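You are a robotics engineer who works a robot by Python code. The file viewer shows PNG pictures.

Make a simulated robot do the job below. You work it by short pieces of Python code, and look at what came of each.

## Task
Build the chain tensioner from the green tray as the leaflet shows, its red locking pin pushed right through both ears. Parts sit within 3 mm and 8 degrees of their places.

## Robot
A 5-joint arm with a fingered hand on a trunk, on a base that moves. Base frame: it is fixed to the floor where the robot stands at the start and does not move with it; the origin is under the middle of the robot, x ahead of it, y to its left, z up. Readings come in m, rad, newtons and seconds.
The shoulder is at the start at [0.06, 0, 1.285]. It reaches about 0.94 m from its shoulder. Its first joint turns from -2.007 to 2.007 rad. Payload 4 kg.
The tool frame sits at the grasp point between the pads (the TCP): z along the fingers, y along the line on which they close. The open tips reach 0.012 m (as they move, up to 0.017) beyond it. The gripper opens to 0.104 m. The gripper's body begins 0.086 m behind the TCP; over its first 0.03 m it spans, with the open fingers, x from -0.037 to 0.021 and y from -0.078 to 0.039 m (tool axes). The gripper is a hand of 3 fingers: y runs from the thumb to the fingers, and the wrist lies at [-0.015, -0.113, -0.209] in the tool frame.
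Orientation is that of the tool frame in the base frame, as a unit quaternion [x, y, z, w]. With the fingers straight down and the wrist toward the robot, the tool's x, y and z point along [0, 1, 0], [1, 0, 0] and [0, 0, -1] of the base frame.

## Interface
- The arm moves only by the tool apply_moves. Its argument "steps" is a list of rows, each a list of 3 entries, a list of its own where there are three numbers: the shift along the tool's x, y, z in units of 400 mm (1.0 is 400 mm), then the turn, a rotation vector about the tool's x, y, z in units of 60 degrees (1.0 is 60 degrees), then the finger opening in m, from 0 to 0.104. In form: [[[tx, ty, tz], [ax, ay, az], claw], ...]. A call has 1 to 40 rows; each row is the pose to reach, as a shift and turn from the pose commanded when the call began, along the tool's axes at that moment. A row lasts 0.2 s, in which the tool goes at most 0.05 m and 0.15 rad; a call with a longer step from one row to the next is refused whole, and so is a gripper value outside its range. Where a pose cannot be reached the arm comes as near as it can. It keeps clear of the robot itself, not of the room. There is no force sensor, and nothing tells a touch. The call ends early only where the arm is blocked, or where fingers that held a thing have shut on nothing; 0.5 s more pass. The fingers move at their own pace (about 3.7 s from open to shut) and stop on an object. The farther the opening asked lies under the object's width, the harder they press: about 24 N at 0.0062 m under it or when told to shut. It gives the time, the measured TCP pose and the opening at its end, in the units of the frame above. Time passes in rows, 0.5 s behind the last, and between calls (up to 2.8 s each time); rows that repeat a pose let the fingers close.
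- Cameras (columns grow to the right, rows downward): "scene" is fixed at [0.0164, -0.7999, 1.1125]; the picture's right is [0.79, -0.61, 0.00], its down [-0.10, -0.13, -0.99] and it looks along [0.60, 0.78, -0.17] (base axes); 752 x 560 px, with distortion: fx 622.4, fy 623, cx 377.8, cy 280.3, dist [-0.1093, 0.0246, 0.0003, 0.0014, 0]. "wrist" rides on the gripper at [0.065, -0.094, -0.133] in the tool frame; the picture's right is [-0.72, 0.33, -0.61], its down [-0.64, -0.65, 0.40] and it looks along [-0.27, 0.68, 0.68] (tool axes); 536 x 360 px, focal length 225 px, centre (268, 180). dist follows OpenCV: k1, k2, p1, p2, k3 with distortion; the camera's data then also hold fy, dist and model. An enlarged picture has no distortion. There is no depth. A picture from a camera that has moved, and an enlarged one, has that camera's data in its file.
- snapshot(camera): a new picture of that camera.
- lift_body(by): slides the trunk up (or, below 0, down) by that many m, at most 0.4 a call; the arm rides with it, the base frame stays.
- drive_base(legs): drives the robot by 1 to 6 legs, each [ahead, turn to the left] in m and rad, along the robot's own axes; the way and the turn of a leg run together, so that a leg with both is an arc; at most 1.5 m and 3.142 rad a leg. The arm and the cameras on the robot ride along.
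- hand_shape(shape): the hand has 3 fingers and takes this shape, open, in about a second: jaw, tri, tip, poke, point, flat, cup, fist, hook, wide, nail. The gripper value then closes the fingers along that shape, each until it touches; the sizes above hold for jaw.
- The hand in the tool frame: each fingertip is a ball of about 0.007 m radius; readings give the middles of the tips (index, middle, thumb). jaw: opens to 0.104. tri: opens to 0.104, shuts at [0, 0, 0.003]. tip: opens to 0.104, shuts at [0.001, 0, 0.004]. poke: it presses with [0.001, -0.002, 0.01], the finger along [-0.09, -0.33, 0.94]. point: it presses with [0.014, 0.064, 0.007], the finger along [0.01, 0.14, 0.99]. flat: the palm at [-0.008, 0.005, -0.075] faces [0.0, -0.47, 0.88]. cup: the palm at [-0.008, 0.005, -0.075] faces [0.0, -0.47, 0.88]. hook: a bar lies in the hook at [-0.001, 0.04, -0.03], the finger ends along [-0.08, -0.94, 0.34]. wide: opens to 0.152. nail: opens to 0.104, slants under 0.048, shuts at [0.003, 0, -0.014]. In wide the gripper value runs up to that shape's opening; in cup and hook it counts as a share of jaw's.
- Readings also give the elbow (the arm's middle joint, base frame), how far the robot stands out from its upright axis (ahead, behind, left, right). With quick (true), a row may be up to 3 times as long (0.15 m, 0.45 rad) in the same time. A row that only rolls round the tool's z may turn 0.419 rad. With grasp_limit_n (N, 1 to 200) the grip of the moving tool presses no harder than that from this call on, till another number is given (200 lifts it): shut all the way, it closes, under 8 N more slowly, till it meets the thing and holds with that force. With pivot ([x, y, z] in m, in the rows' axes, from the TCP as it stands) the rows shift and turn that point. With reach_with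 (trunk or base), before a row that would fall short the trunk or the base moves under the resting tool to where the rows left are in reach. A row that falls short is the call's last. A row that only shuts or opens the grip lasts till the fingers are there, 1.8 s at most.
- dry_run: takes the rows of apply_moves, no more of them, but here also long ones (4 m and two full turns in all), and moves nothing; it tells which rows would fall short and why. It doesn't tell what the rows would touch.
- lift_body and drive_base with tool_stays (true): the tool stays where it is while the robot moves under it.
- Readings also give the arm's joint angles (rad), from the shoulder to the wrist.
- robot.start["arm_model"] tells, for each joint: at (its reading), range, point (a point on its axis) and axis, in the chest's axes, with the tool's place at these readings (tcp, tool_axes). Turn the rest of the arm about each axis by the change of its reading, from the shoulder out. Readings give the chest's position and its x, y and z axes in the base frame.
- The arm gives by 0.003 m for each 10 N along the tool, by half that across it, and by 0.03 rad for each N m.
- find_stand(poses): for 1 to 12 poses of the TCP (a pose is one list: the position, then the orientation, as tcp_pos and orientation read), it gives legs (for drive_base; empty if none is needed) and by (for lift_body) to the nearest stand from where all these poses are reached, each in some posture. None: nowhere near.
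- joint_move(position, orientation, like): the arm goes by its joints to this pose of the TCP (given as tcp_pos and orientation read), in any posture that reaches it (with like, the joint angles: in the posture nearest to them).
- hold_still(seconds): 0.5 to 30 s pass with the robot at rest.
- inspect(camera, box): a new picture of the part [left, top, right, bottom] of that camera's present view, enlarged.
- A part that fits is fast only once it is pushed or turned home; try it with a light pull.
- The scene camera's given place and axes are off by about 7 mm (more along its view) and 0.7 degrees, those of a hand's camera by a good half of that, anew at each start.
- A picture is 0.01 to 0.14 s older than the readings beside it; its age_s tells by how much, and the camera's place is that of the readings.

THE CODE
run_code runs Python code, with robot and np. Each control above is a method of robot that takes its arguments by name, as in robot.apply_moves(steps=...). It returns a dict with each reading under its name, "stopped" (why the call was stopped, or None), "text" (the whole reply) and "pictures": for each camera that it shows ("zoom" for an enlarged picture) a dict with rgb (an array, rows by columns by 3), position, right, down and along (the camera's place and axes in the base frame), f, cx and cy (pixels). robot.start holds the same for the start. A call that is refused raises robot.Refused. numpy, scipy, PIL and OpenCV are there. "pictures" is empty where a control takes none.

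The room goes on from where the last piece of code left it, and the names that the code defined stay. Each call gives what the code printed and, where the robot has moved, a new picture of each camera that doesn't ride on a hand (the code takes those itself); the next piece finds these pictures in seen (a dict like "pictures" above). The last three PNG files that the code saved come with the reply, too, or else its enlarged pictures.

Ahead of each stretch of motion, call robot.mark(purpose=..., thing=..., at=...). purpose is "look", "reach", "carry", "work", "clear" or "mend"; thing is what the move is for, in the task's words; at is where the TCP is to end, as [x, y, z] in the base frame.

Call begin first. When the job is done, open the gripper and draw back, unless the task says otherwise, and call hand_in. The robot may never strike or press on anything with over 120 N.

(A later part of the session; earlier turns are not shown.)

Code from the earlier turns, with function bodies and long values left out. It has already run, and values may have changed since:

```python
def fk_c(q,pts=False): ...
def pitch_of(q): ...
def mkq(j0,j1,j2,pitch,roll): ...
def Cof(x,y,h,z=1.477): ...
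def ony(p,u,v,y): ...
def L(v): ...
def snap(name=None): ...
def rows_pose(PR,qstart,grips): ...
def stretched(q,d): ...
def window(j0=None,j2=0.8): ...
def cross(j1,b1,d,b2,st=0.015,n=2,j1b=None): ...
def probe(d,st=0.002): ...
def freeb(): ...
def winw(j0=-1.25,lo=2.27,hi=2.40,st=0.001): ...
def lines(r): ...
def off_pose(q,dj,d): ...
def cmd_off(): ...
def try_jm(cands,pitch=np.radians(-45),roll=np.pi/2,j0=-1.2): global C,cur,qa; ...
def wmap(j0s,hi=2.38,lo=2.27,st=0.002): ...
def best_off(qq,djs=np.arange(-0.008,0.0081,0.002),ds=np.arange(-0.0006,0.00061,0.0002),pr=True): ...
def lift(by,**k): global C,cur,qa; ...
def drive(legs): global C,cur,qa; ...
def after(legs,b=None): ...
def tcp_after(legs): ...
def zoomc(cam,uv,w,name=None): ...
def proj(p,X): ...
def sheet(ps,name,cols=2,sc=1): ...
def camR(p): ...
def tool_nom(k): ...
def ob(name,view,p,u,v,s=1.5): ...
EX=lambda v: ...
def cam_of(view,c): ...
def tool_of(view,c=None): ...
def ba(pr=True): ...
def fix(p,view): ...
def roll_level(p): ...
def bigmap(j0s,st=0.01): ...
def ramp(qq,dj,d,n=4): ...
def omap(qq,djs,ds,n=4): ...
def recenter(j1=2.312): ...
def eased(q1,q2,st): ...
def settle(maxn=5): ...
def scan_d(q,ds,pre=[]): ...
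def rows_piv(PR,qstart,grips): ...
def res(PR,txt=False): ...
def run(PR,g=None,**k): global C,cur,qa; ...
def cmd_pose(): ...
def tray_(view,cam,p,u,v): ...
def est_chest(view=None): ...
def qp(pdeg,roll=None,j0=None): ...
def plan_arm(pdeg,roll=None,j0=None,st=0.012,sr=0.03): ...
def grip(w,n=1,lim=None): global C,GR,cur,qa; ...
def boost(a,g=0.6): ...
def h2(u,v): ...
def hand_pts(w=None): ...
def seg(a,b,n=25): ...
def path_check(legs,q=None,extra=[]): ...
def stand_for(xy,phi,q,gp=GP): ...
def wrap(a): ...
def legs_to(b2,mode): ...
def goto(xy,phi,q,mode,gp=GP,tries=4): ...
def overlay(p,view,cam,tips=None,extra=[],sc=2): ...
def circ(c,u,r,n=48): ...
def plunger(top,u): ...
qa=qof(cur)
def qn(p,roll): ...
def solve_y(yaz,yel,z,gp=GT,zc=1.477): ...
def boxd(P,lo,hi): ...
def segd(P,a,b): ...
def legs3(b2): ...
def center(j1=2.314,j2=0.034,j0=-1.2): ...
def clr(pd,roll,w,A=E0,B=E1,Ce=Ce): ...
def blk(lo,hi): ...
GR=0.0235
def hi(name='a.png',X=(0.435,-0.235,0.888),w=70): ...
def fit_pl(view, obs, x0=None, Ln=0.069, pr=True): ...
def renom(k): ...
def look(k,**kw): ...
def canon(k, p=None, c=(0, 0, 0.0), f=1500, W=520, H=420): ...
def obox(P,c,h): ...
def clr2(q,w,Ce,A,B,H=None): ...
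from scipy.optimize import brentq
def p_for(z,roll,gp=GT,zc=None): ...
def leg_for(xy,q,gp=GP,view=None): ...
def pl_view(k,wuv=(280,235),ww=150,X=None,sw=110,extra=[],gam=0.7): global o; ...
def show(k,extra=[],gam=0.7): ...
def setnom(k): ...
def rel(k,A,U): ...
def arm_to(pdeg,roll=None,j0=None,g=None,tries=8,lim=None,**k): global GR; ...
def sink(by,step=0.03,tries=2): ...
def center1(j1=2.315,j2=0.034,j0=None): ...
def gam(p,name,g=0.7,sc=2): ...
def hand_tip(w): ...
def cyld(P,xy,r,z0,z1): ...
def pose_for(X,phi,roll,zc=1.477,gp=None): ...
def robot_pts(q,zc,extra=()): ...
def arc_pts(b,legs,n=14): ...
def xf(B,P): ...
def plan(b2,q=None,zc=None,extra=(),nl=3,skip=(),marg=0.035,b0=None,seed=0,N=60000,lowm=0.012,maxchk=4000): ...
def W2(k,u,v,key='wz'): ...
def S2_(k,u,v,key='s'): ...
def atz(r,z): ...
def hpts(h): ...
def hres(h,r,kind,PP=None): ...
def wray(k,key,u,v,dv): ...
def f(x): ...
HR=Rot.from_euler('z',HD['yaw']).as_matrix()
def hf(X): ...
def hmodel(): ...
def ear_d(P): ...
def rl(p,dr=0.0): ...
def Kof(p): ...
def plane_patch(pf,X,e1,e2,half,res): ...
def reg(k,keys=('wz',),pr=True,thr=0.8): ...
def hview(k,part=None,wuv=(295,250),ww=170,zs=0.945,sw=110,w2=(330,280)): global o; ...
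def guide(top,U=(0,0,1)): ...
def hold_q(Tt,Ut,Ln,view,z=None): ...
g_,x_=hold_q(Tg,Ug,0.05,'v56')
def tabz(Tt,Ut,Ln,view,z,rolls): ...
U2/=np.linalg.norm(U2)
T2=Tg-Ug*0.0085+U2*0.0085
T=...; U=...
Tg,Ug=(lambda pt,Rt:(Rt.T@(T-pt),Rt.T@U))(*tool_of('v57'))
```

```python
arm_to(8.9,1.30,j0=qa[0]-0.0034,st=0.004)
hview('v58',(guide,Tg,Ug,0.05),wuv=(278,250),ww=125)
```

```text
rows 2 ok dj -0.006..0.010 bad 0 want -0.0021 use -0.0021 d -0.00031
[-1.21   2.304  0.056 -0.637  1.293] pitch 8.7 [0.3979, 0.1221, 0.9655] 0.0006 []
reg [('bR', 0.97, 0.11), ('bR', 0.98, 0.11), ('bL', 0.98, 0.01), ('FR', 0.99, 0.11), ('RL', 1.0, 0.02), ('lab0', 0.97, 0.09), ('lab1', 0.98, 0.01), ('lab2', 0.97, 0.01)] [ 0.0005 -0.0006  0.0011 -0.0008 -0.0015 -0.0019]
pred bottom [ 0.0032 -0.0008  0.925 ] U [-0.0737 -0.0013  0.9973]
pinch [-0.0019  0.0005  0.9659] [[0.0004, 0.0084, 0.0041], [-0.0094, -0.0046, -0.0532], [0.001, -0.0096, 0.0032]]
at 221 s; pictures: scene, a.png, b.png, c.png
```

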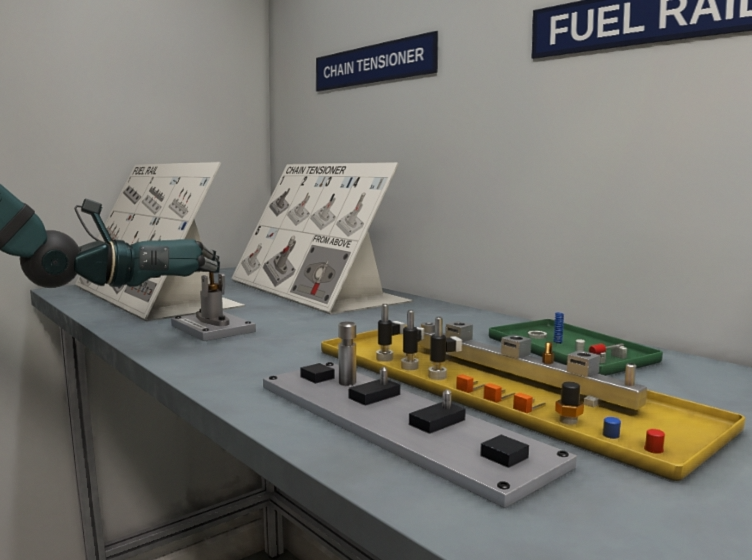

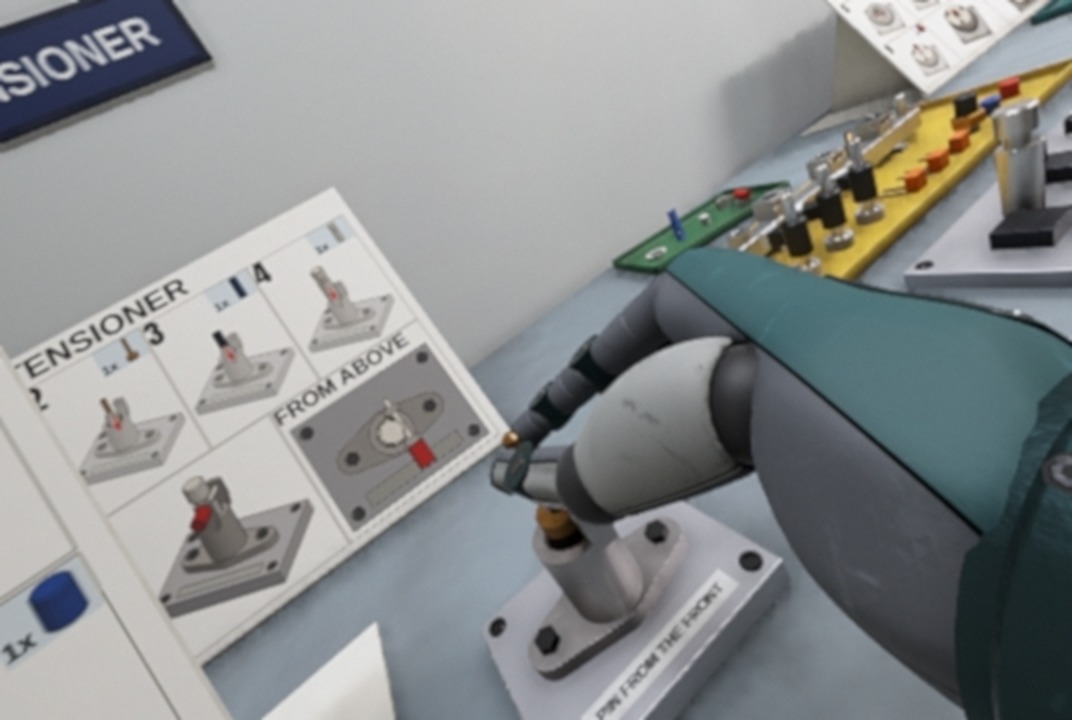

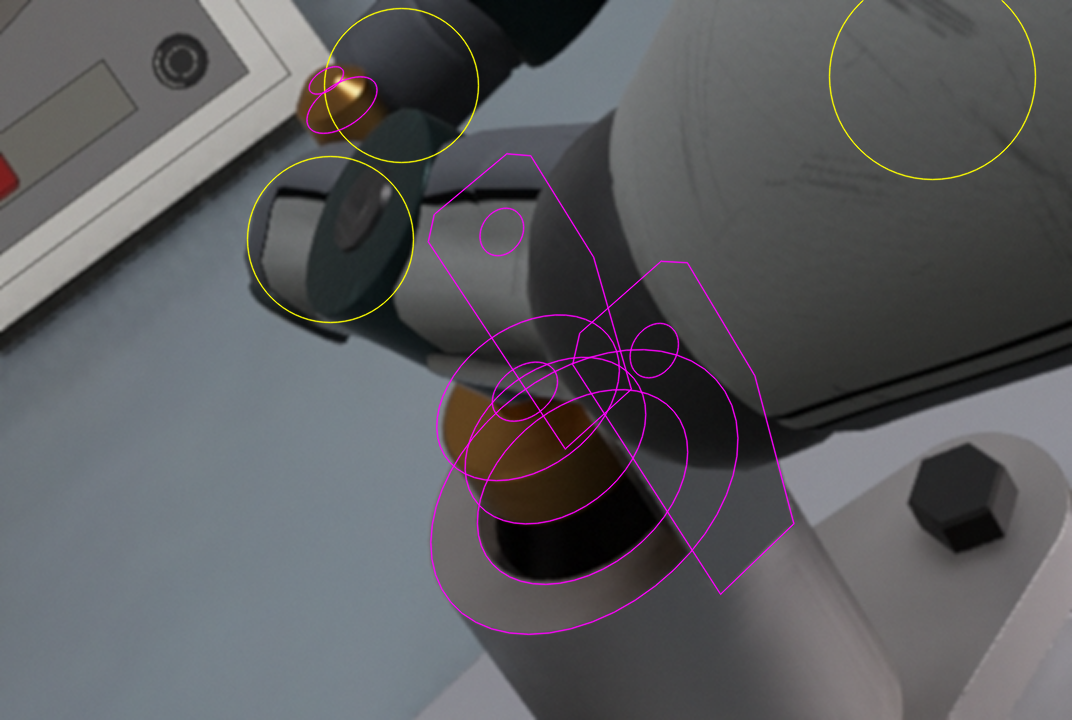

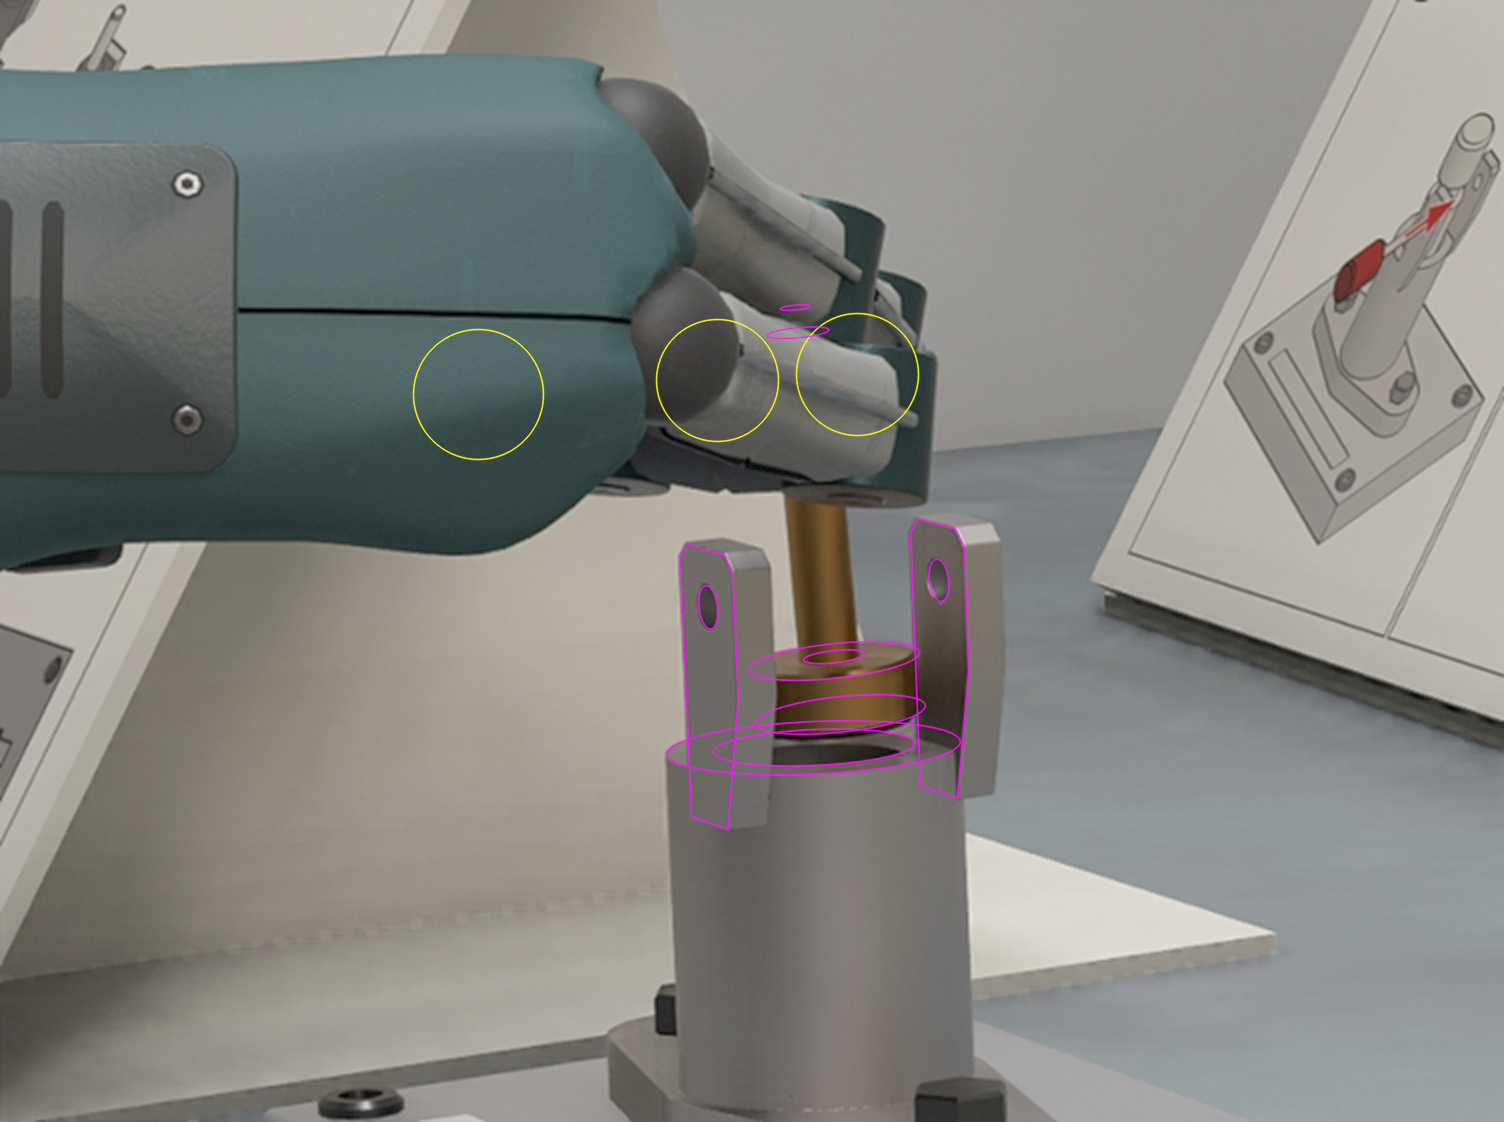

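```python
center1(2.317,0.034,qa[0]-0.001)
hview('v59',(guide,Tg,Ug,0.05),wuv=(278,250),ww=125)
```

```text
[-1.211  2.316  0.037 -0.63   1.293] pitch 8.7 [0.3958, 0.1234, 0.966] 0.001 []
reg [('bR', 0.97, 0.11), ('bR', 0.98, 0.11), ('bL', 0.99, 0.07), ('FR', 0.99, 0.11), ('RL', 1.0, 0.04), ('lab0', 0.98, 0.1), ('lab1', 0.99, 0.01), ('lab2', 0.99, 0.02)] [ 0.0003 -0.0009  0.0011 -0.0007 -0.0015 -0.0019]
pred bottom [ 0.0018 -0.0002  0.9246] U [-0.0741 -0.0014  0.9972]
pinch [-0.0033  0.001   0.9655] [[0.0013, 0.0078, 0.0045], [-0.0094, -0.0046, -0.0532], [0.0, -0.0104, 0.0027]]
at 223 s; pictures: scene, a.png, b.png, c.png
```

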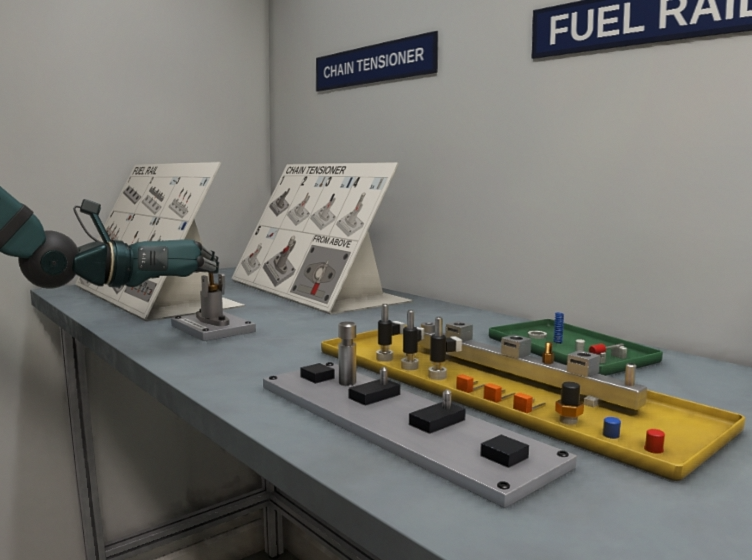

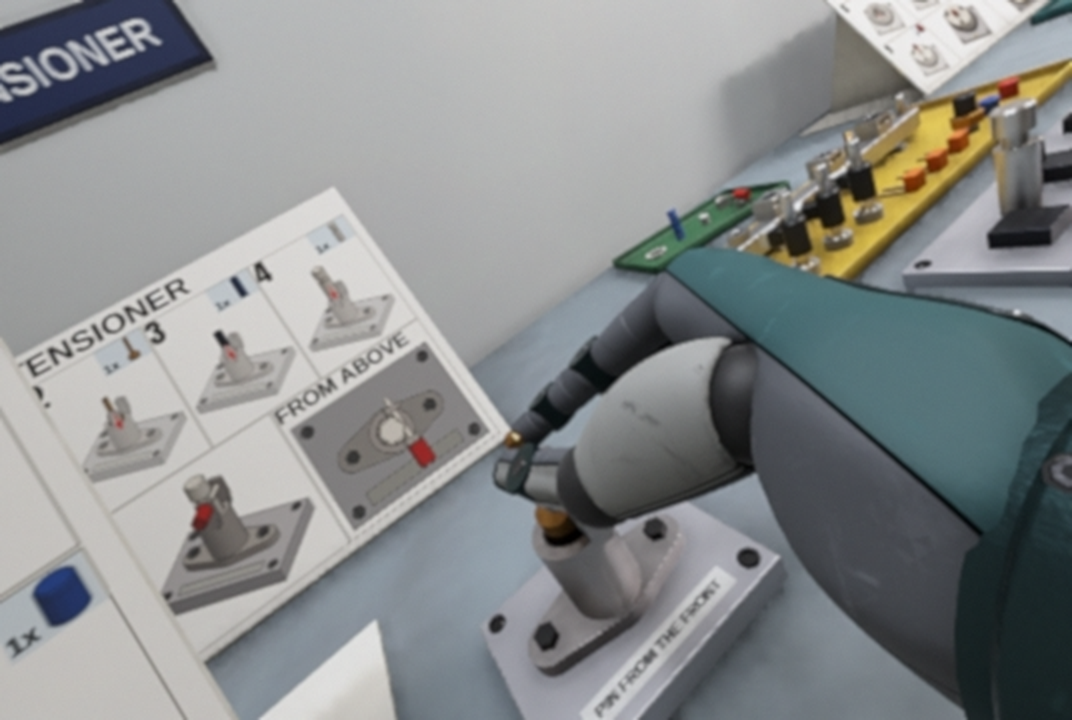

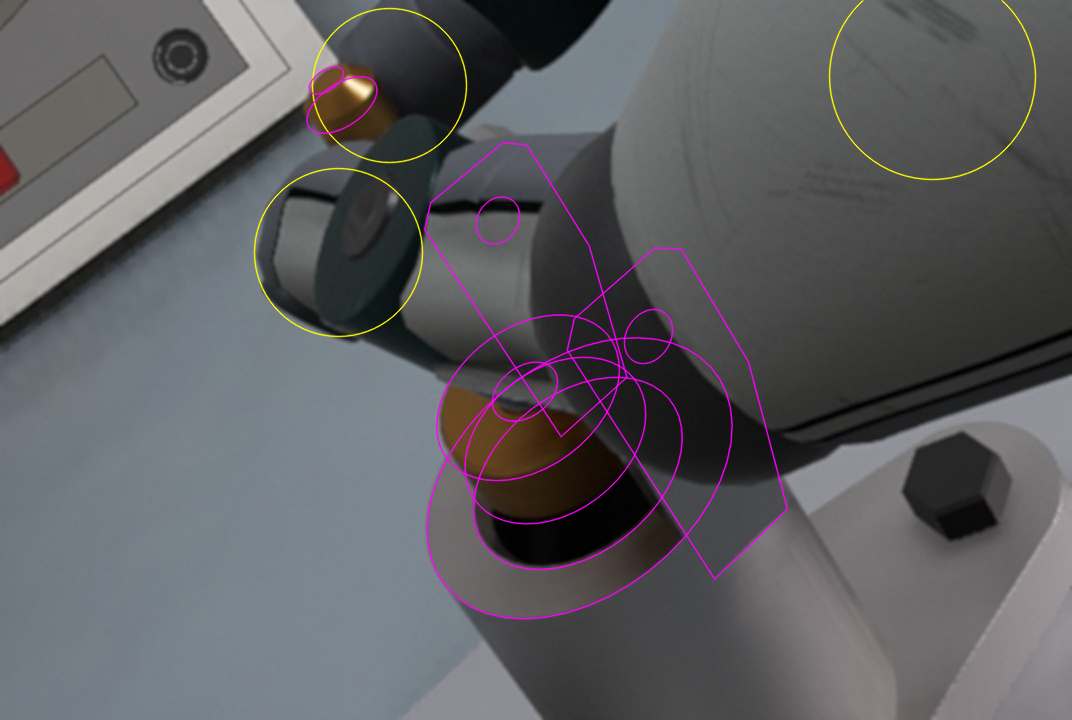

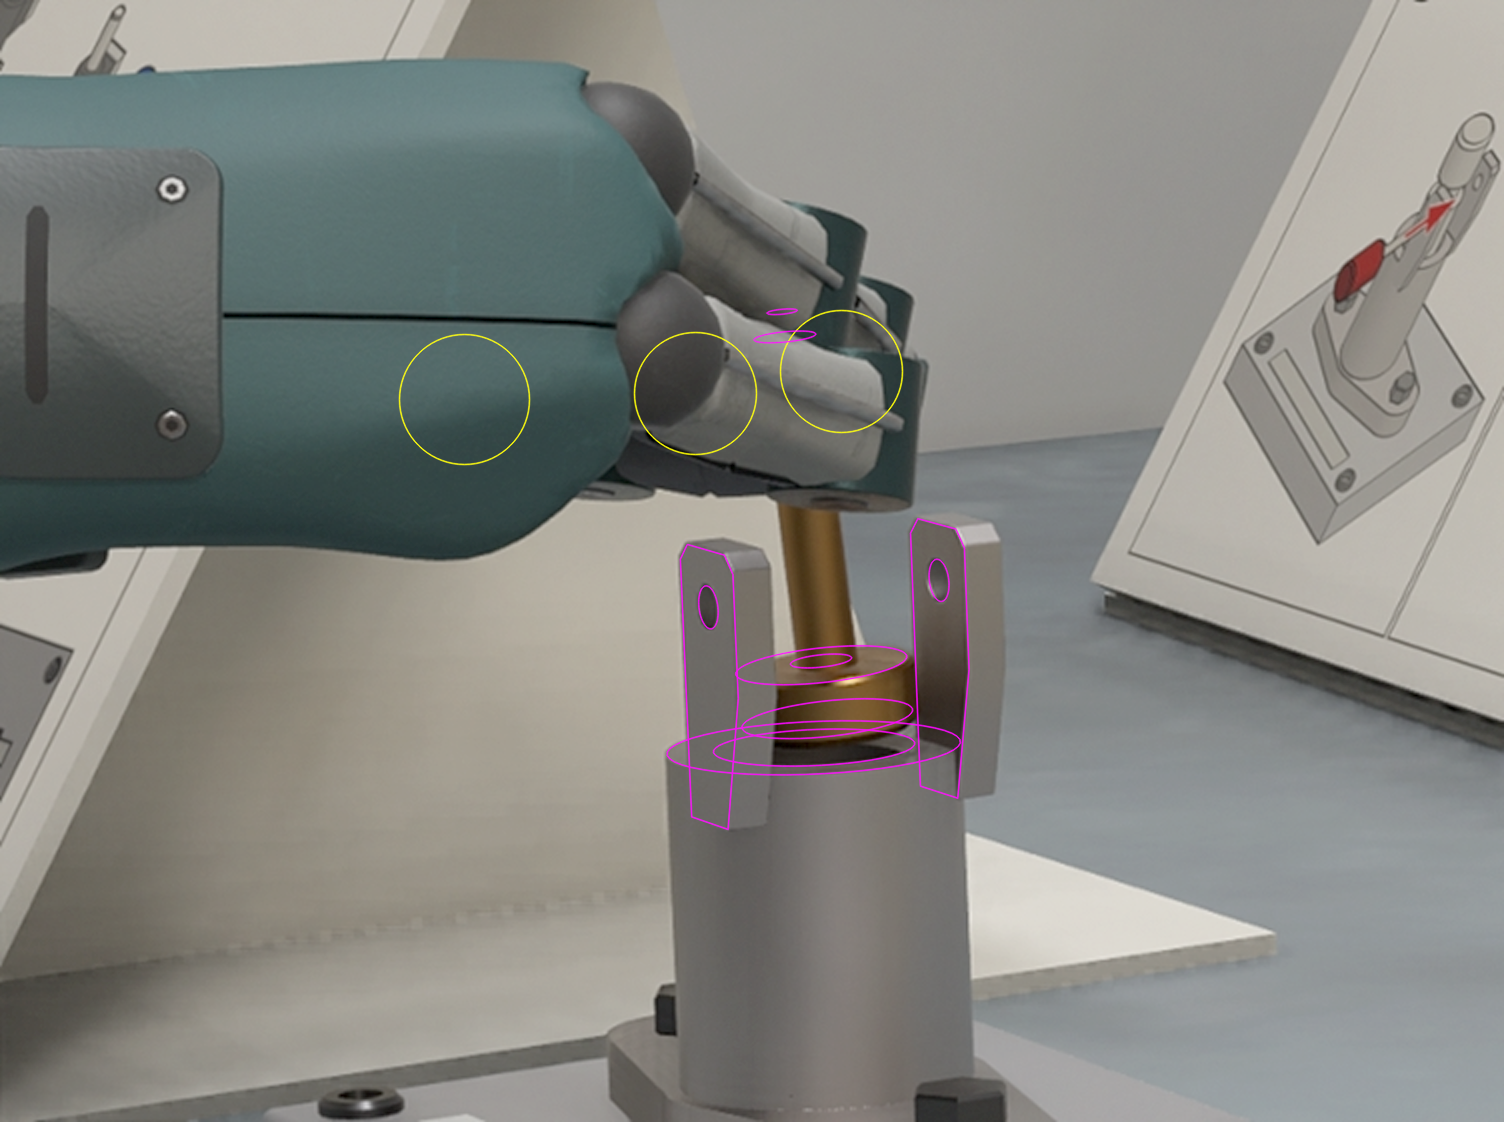

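```python
def go(p=None,r=None,j0=None,j1=2.316,j2=0.034,st=0.006,g=None,**k):
    global GR
    q2=mkq(qa[0] if j0 is None else j0,j1,j2,pitch_of(qa) if p is None else np.radians(p),qa[4] if r is None else r)
    n=int(max(2,np.ceil((np.abs(q2-qa)/[0.004,0.004,0.004,st,0.03]).max())))
    if g is not None:GR=g
    run([fk_c(qa+(q2-qa)*t) for t in np.linspace(0,1,n+1)[1:]],**k)
go(10.2,1.30,j1=2.317,st=0.004)
hview('v60',(guide,Tg,Ug,0.05),wuv=(278,250),ww=125)
```

```text
[-1.213  2.316  0.033 -0.599  1.302] pitch 10.3 [0.3972, 0.1245, 0.9612] 0.001 []
reg [('bL', 0.98, 0.07), ('FR', 0.99, 0.07), ('RL', 1.0, 0.01), ('lab0', 0.97, 0.01), ('lab1', 0.99, 0.01), ('lab2', 0.99, 0.0)] [ 0.0001 -0.0003  0.0008 -0.0004 -0.0012 -0.002 ]
pred bottom [0.0005 0.0019 0.9193] U [-0.0476 -0.0126  0.9988]
pinch [-0.0036  0.0026  0.9603] [[0.0013, 0.0078, 0.0045], [-0.0094, -0.0046, -0.0532], [0.0, -0.0104, 0.0027]]
at 225 s; pictures: scene, a.png, b.png, c.png
```

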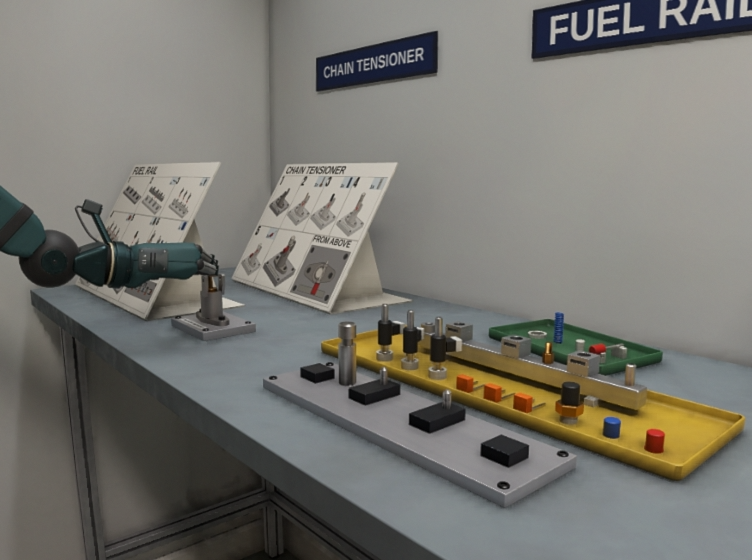

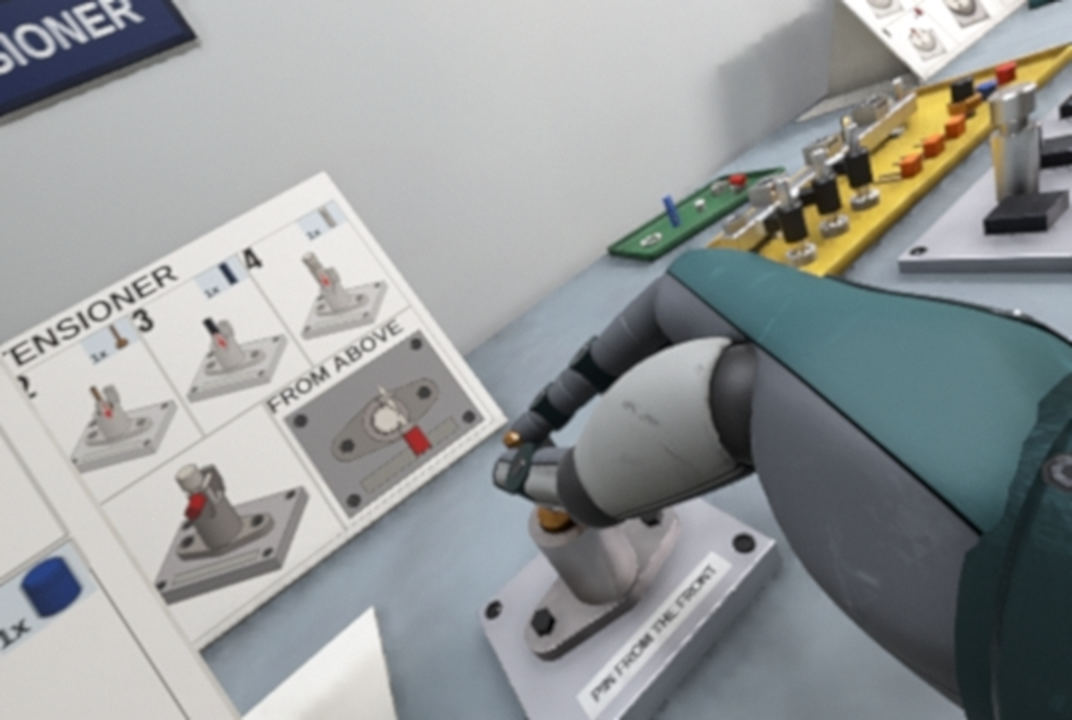

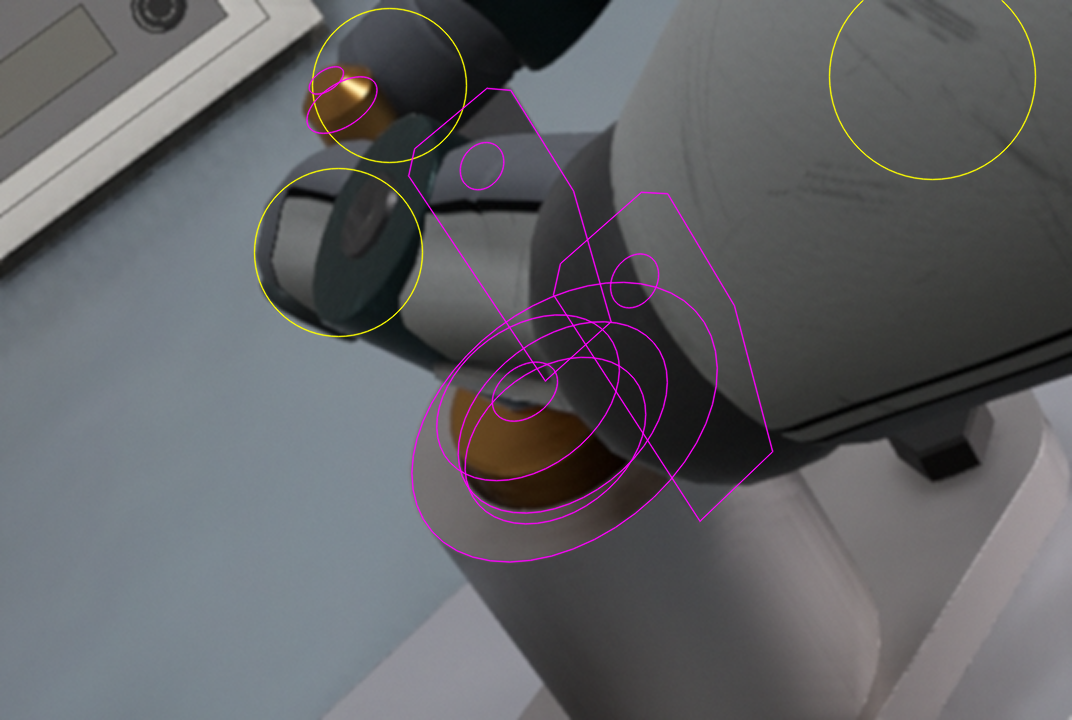

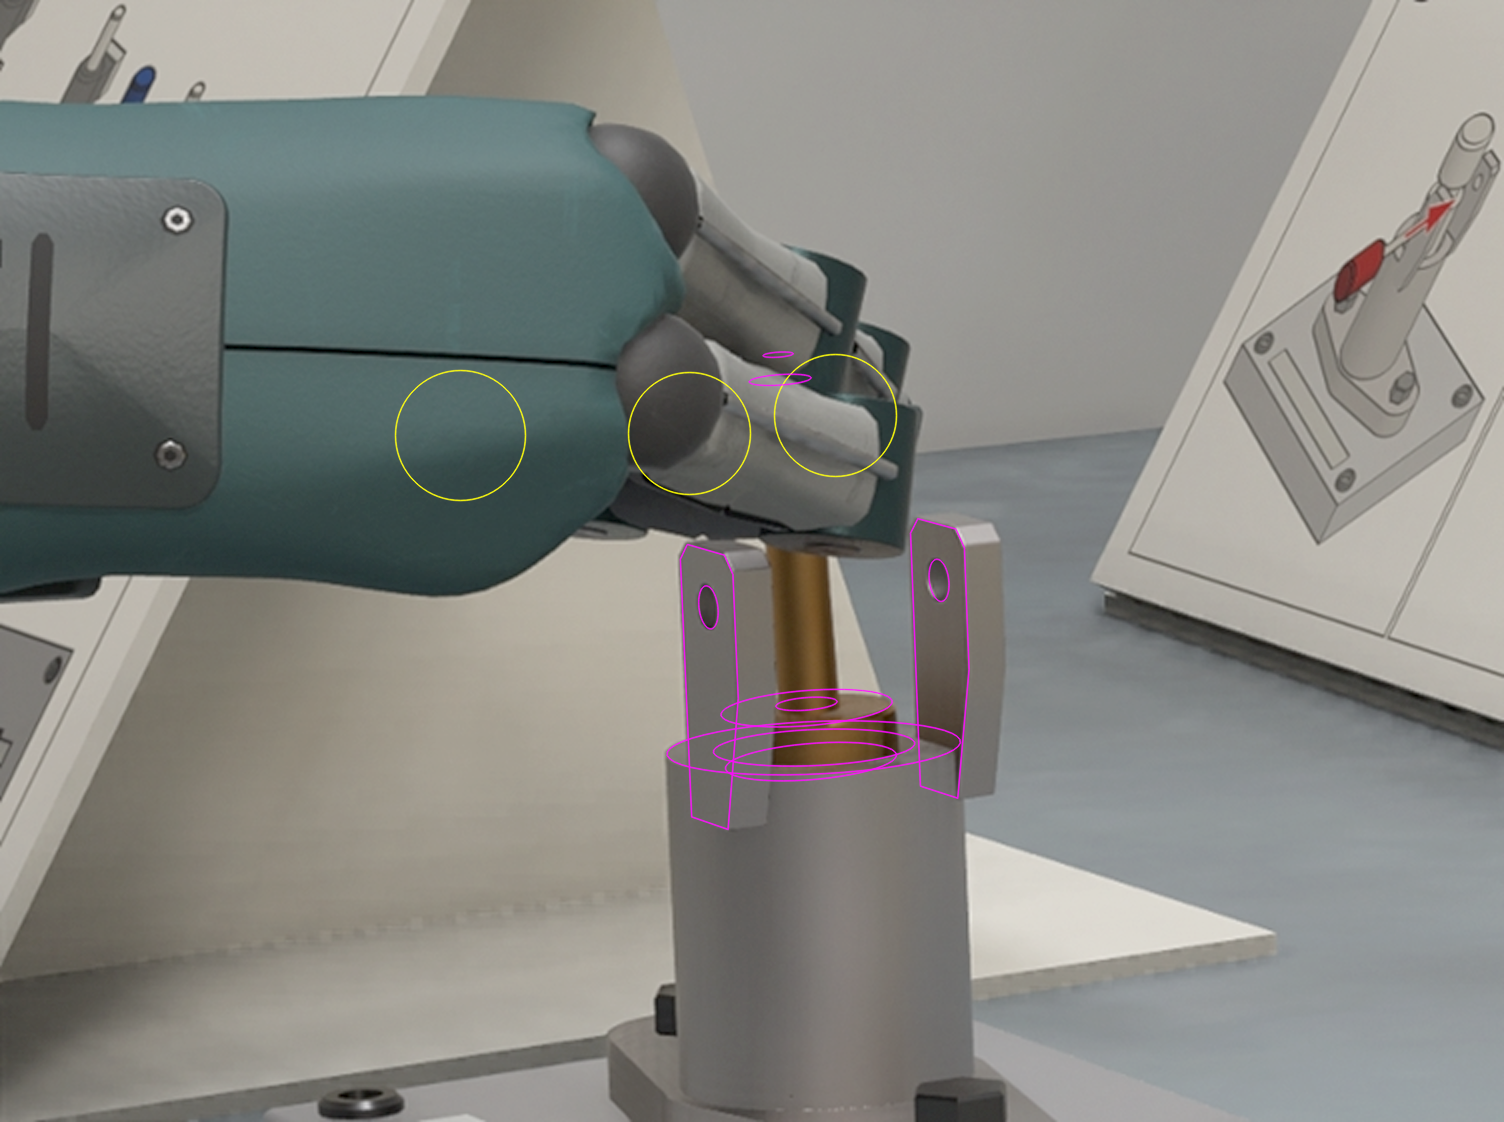

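```python
lift(-0.007)
hview('v61',(guide,Tg,Ug,0.05),wuv=(278,245),ww=125)
```

```text
lift -0.007 [-1.213  2.311  0.04  -0.604  1.302] [0.3958, 0.1255, 0.9534] [-0.3597, 0.1584, 1.4703] [-0.983, 0.007] []
reg [('bL', 0.98, 0.02), ('FR', 0.99, 0.06), ('RL', 1.0, 0.05), ('lab0', 0.97, 0.03), ('lab1', 0.99, 0.03), ('lab2', 0.99, 0.03)] [ 0.0002 -0.0008  0.0002 -0.0009 -0.0008 -0.0014]
pred bottom [0.0011 0.0019 0.9126] U [-0.0499 -0.0123  0.9987]
pinch [-0.003   0.0026  0.9536] [[0.0013, 0.0078, 0.0045], [-0.0094, -0.0046, -0.0532], [0.0, -0.0104, 0.0027]]
at 226 s; pictures: scene, a.png, b.png, c.png
```

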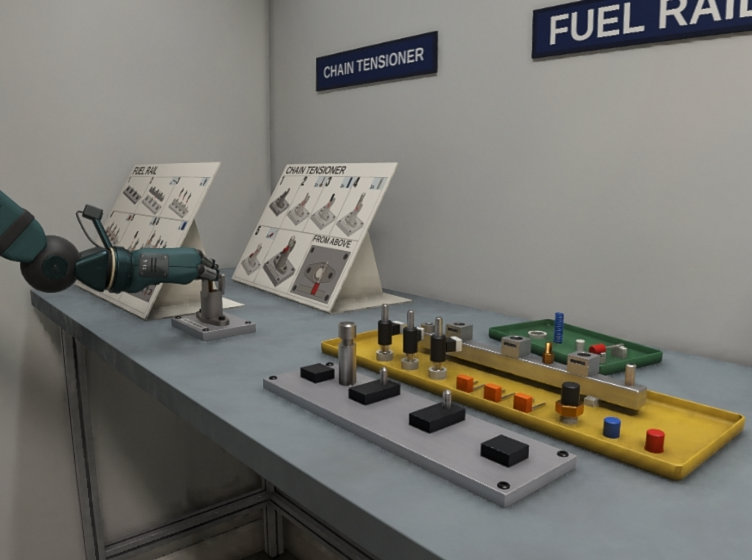

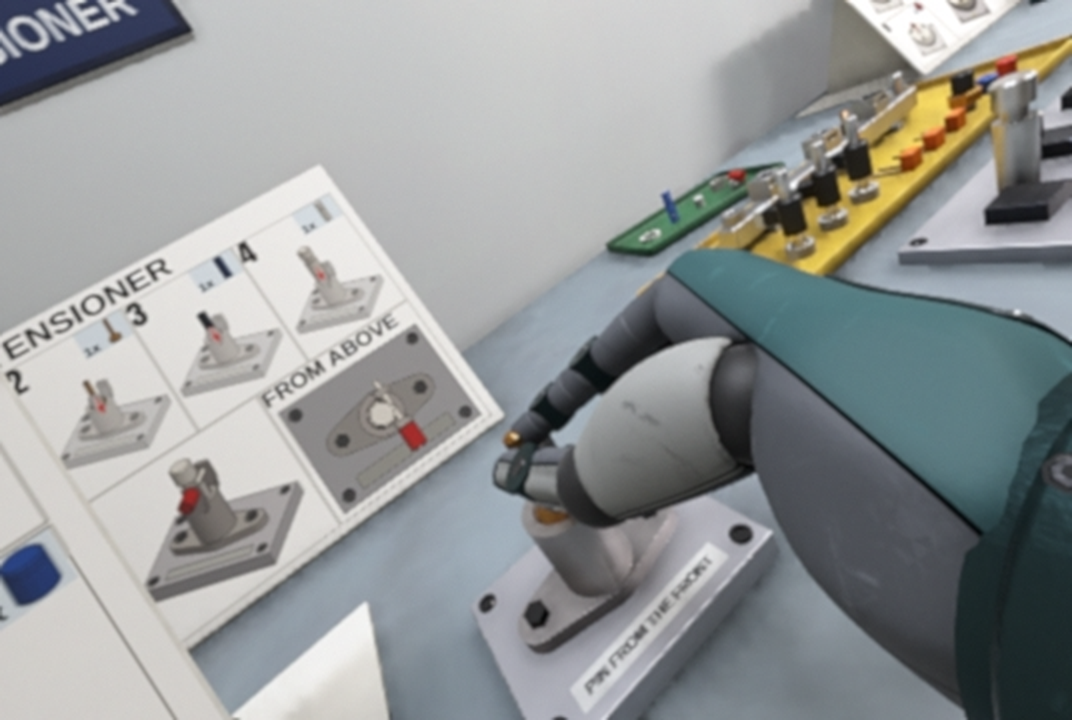

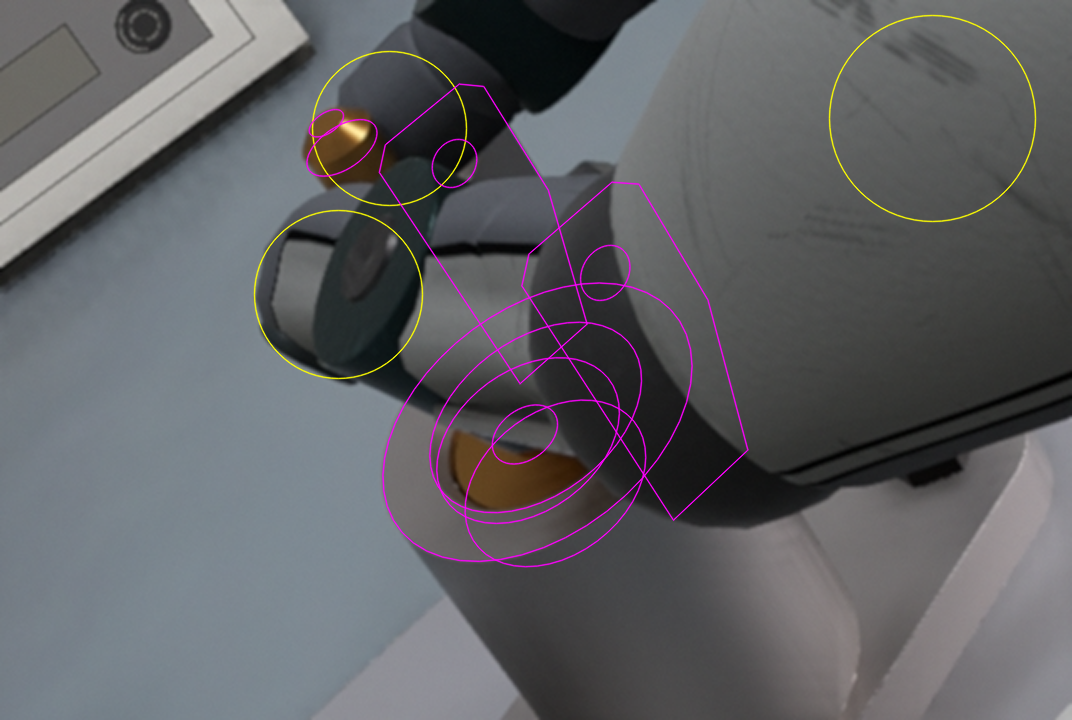

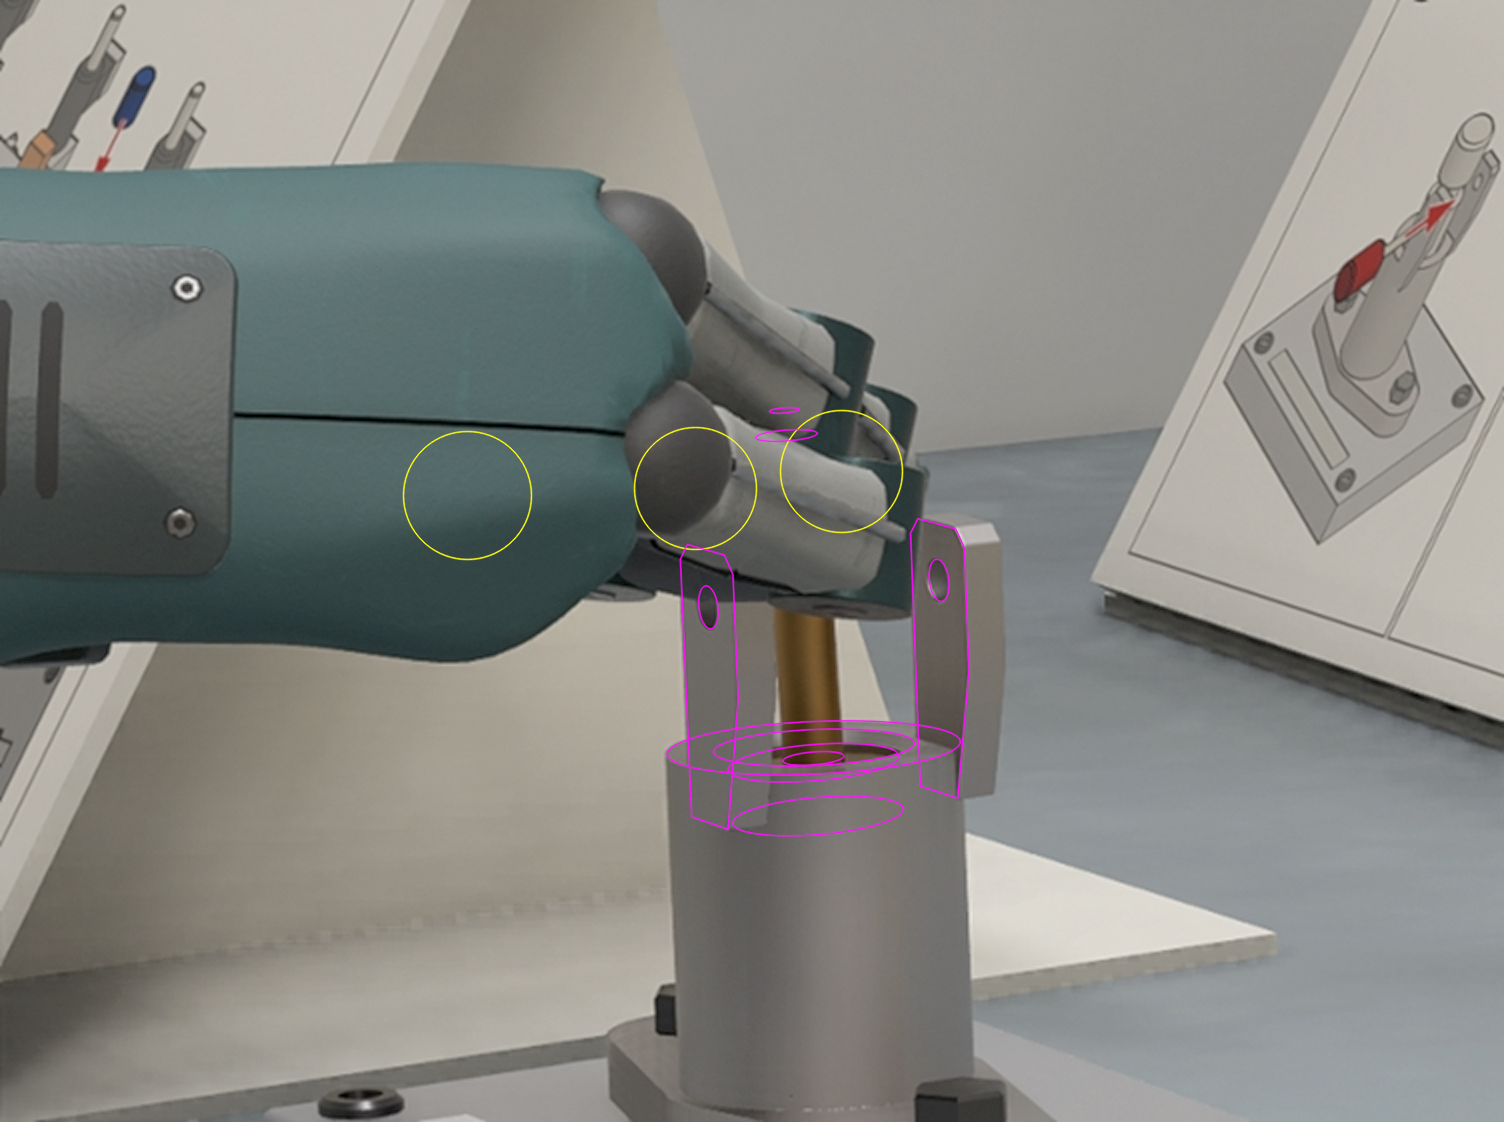

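```python
lift(-0.014)
hview('v62',(guide,Tg,Ug,0.05),wuv=(278,240),ww=125)
```

```text
lift -0.014 [-1.213  2.314  0.037 -0.6    1.302] [0.3971, 0.1249, 0.9393] [-0.3595, 0.1578, 1.4562] [-0.969, 0.021] []
reg [('bL', 0.98, 0.04), ('FR', 0.99, 0.03), ('lab0', 0.96, 0.0), ('lab1', 0.96, 0.02), ('lab2', 0.98, 0.04)] [ 0.0004 -0.0008  0.0009 -0.0008 -0.0012 -0.0017]
pred bottom [0.0011 0.0018 0.8979] U [-0.0466 -0.0128  0.9988]
pinch [-0.0029  0.0025  0.9389] [[0.0014, 0.0083, 0.0042], [-0.0094, -0.0046, -0.0532], [0.0, -0.0104, 0.0027]]
at 226 s; pictures: scene, a.png, b.png, c.png
```

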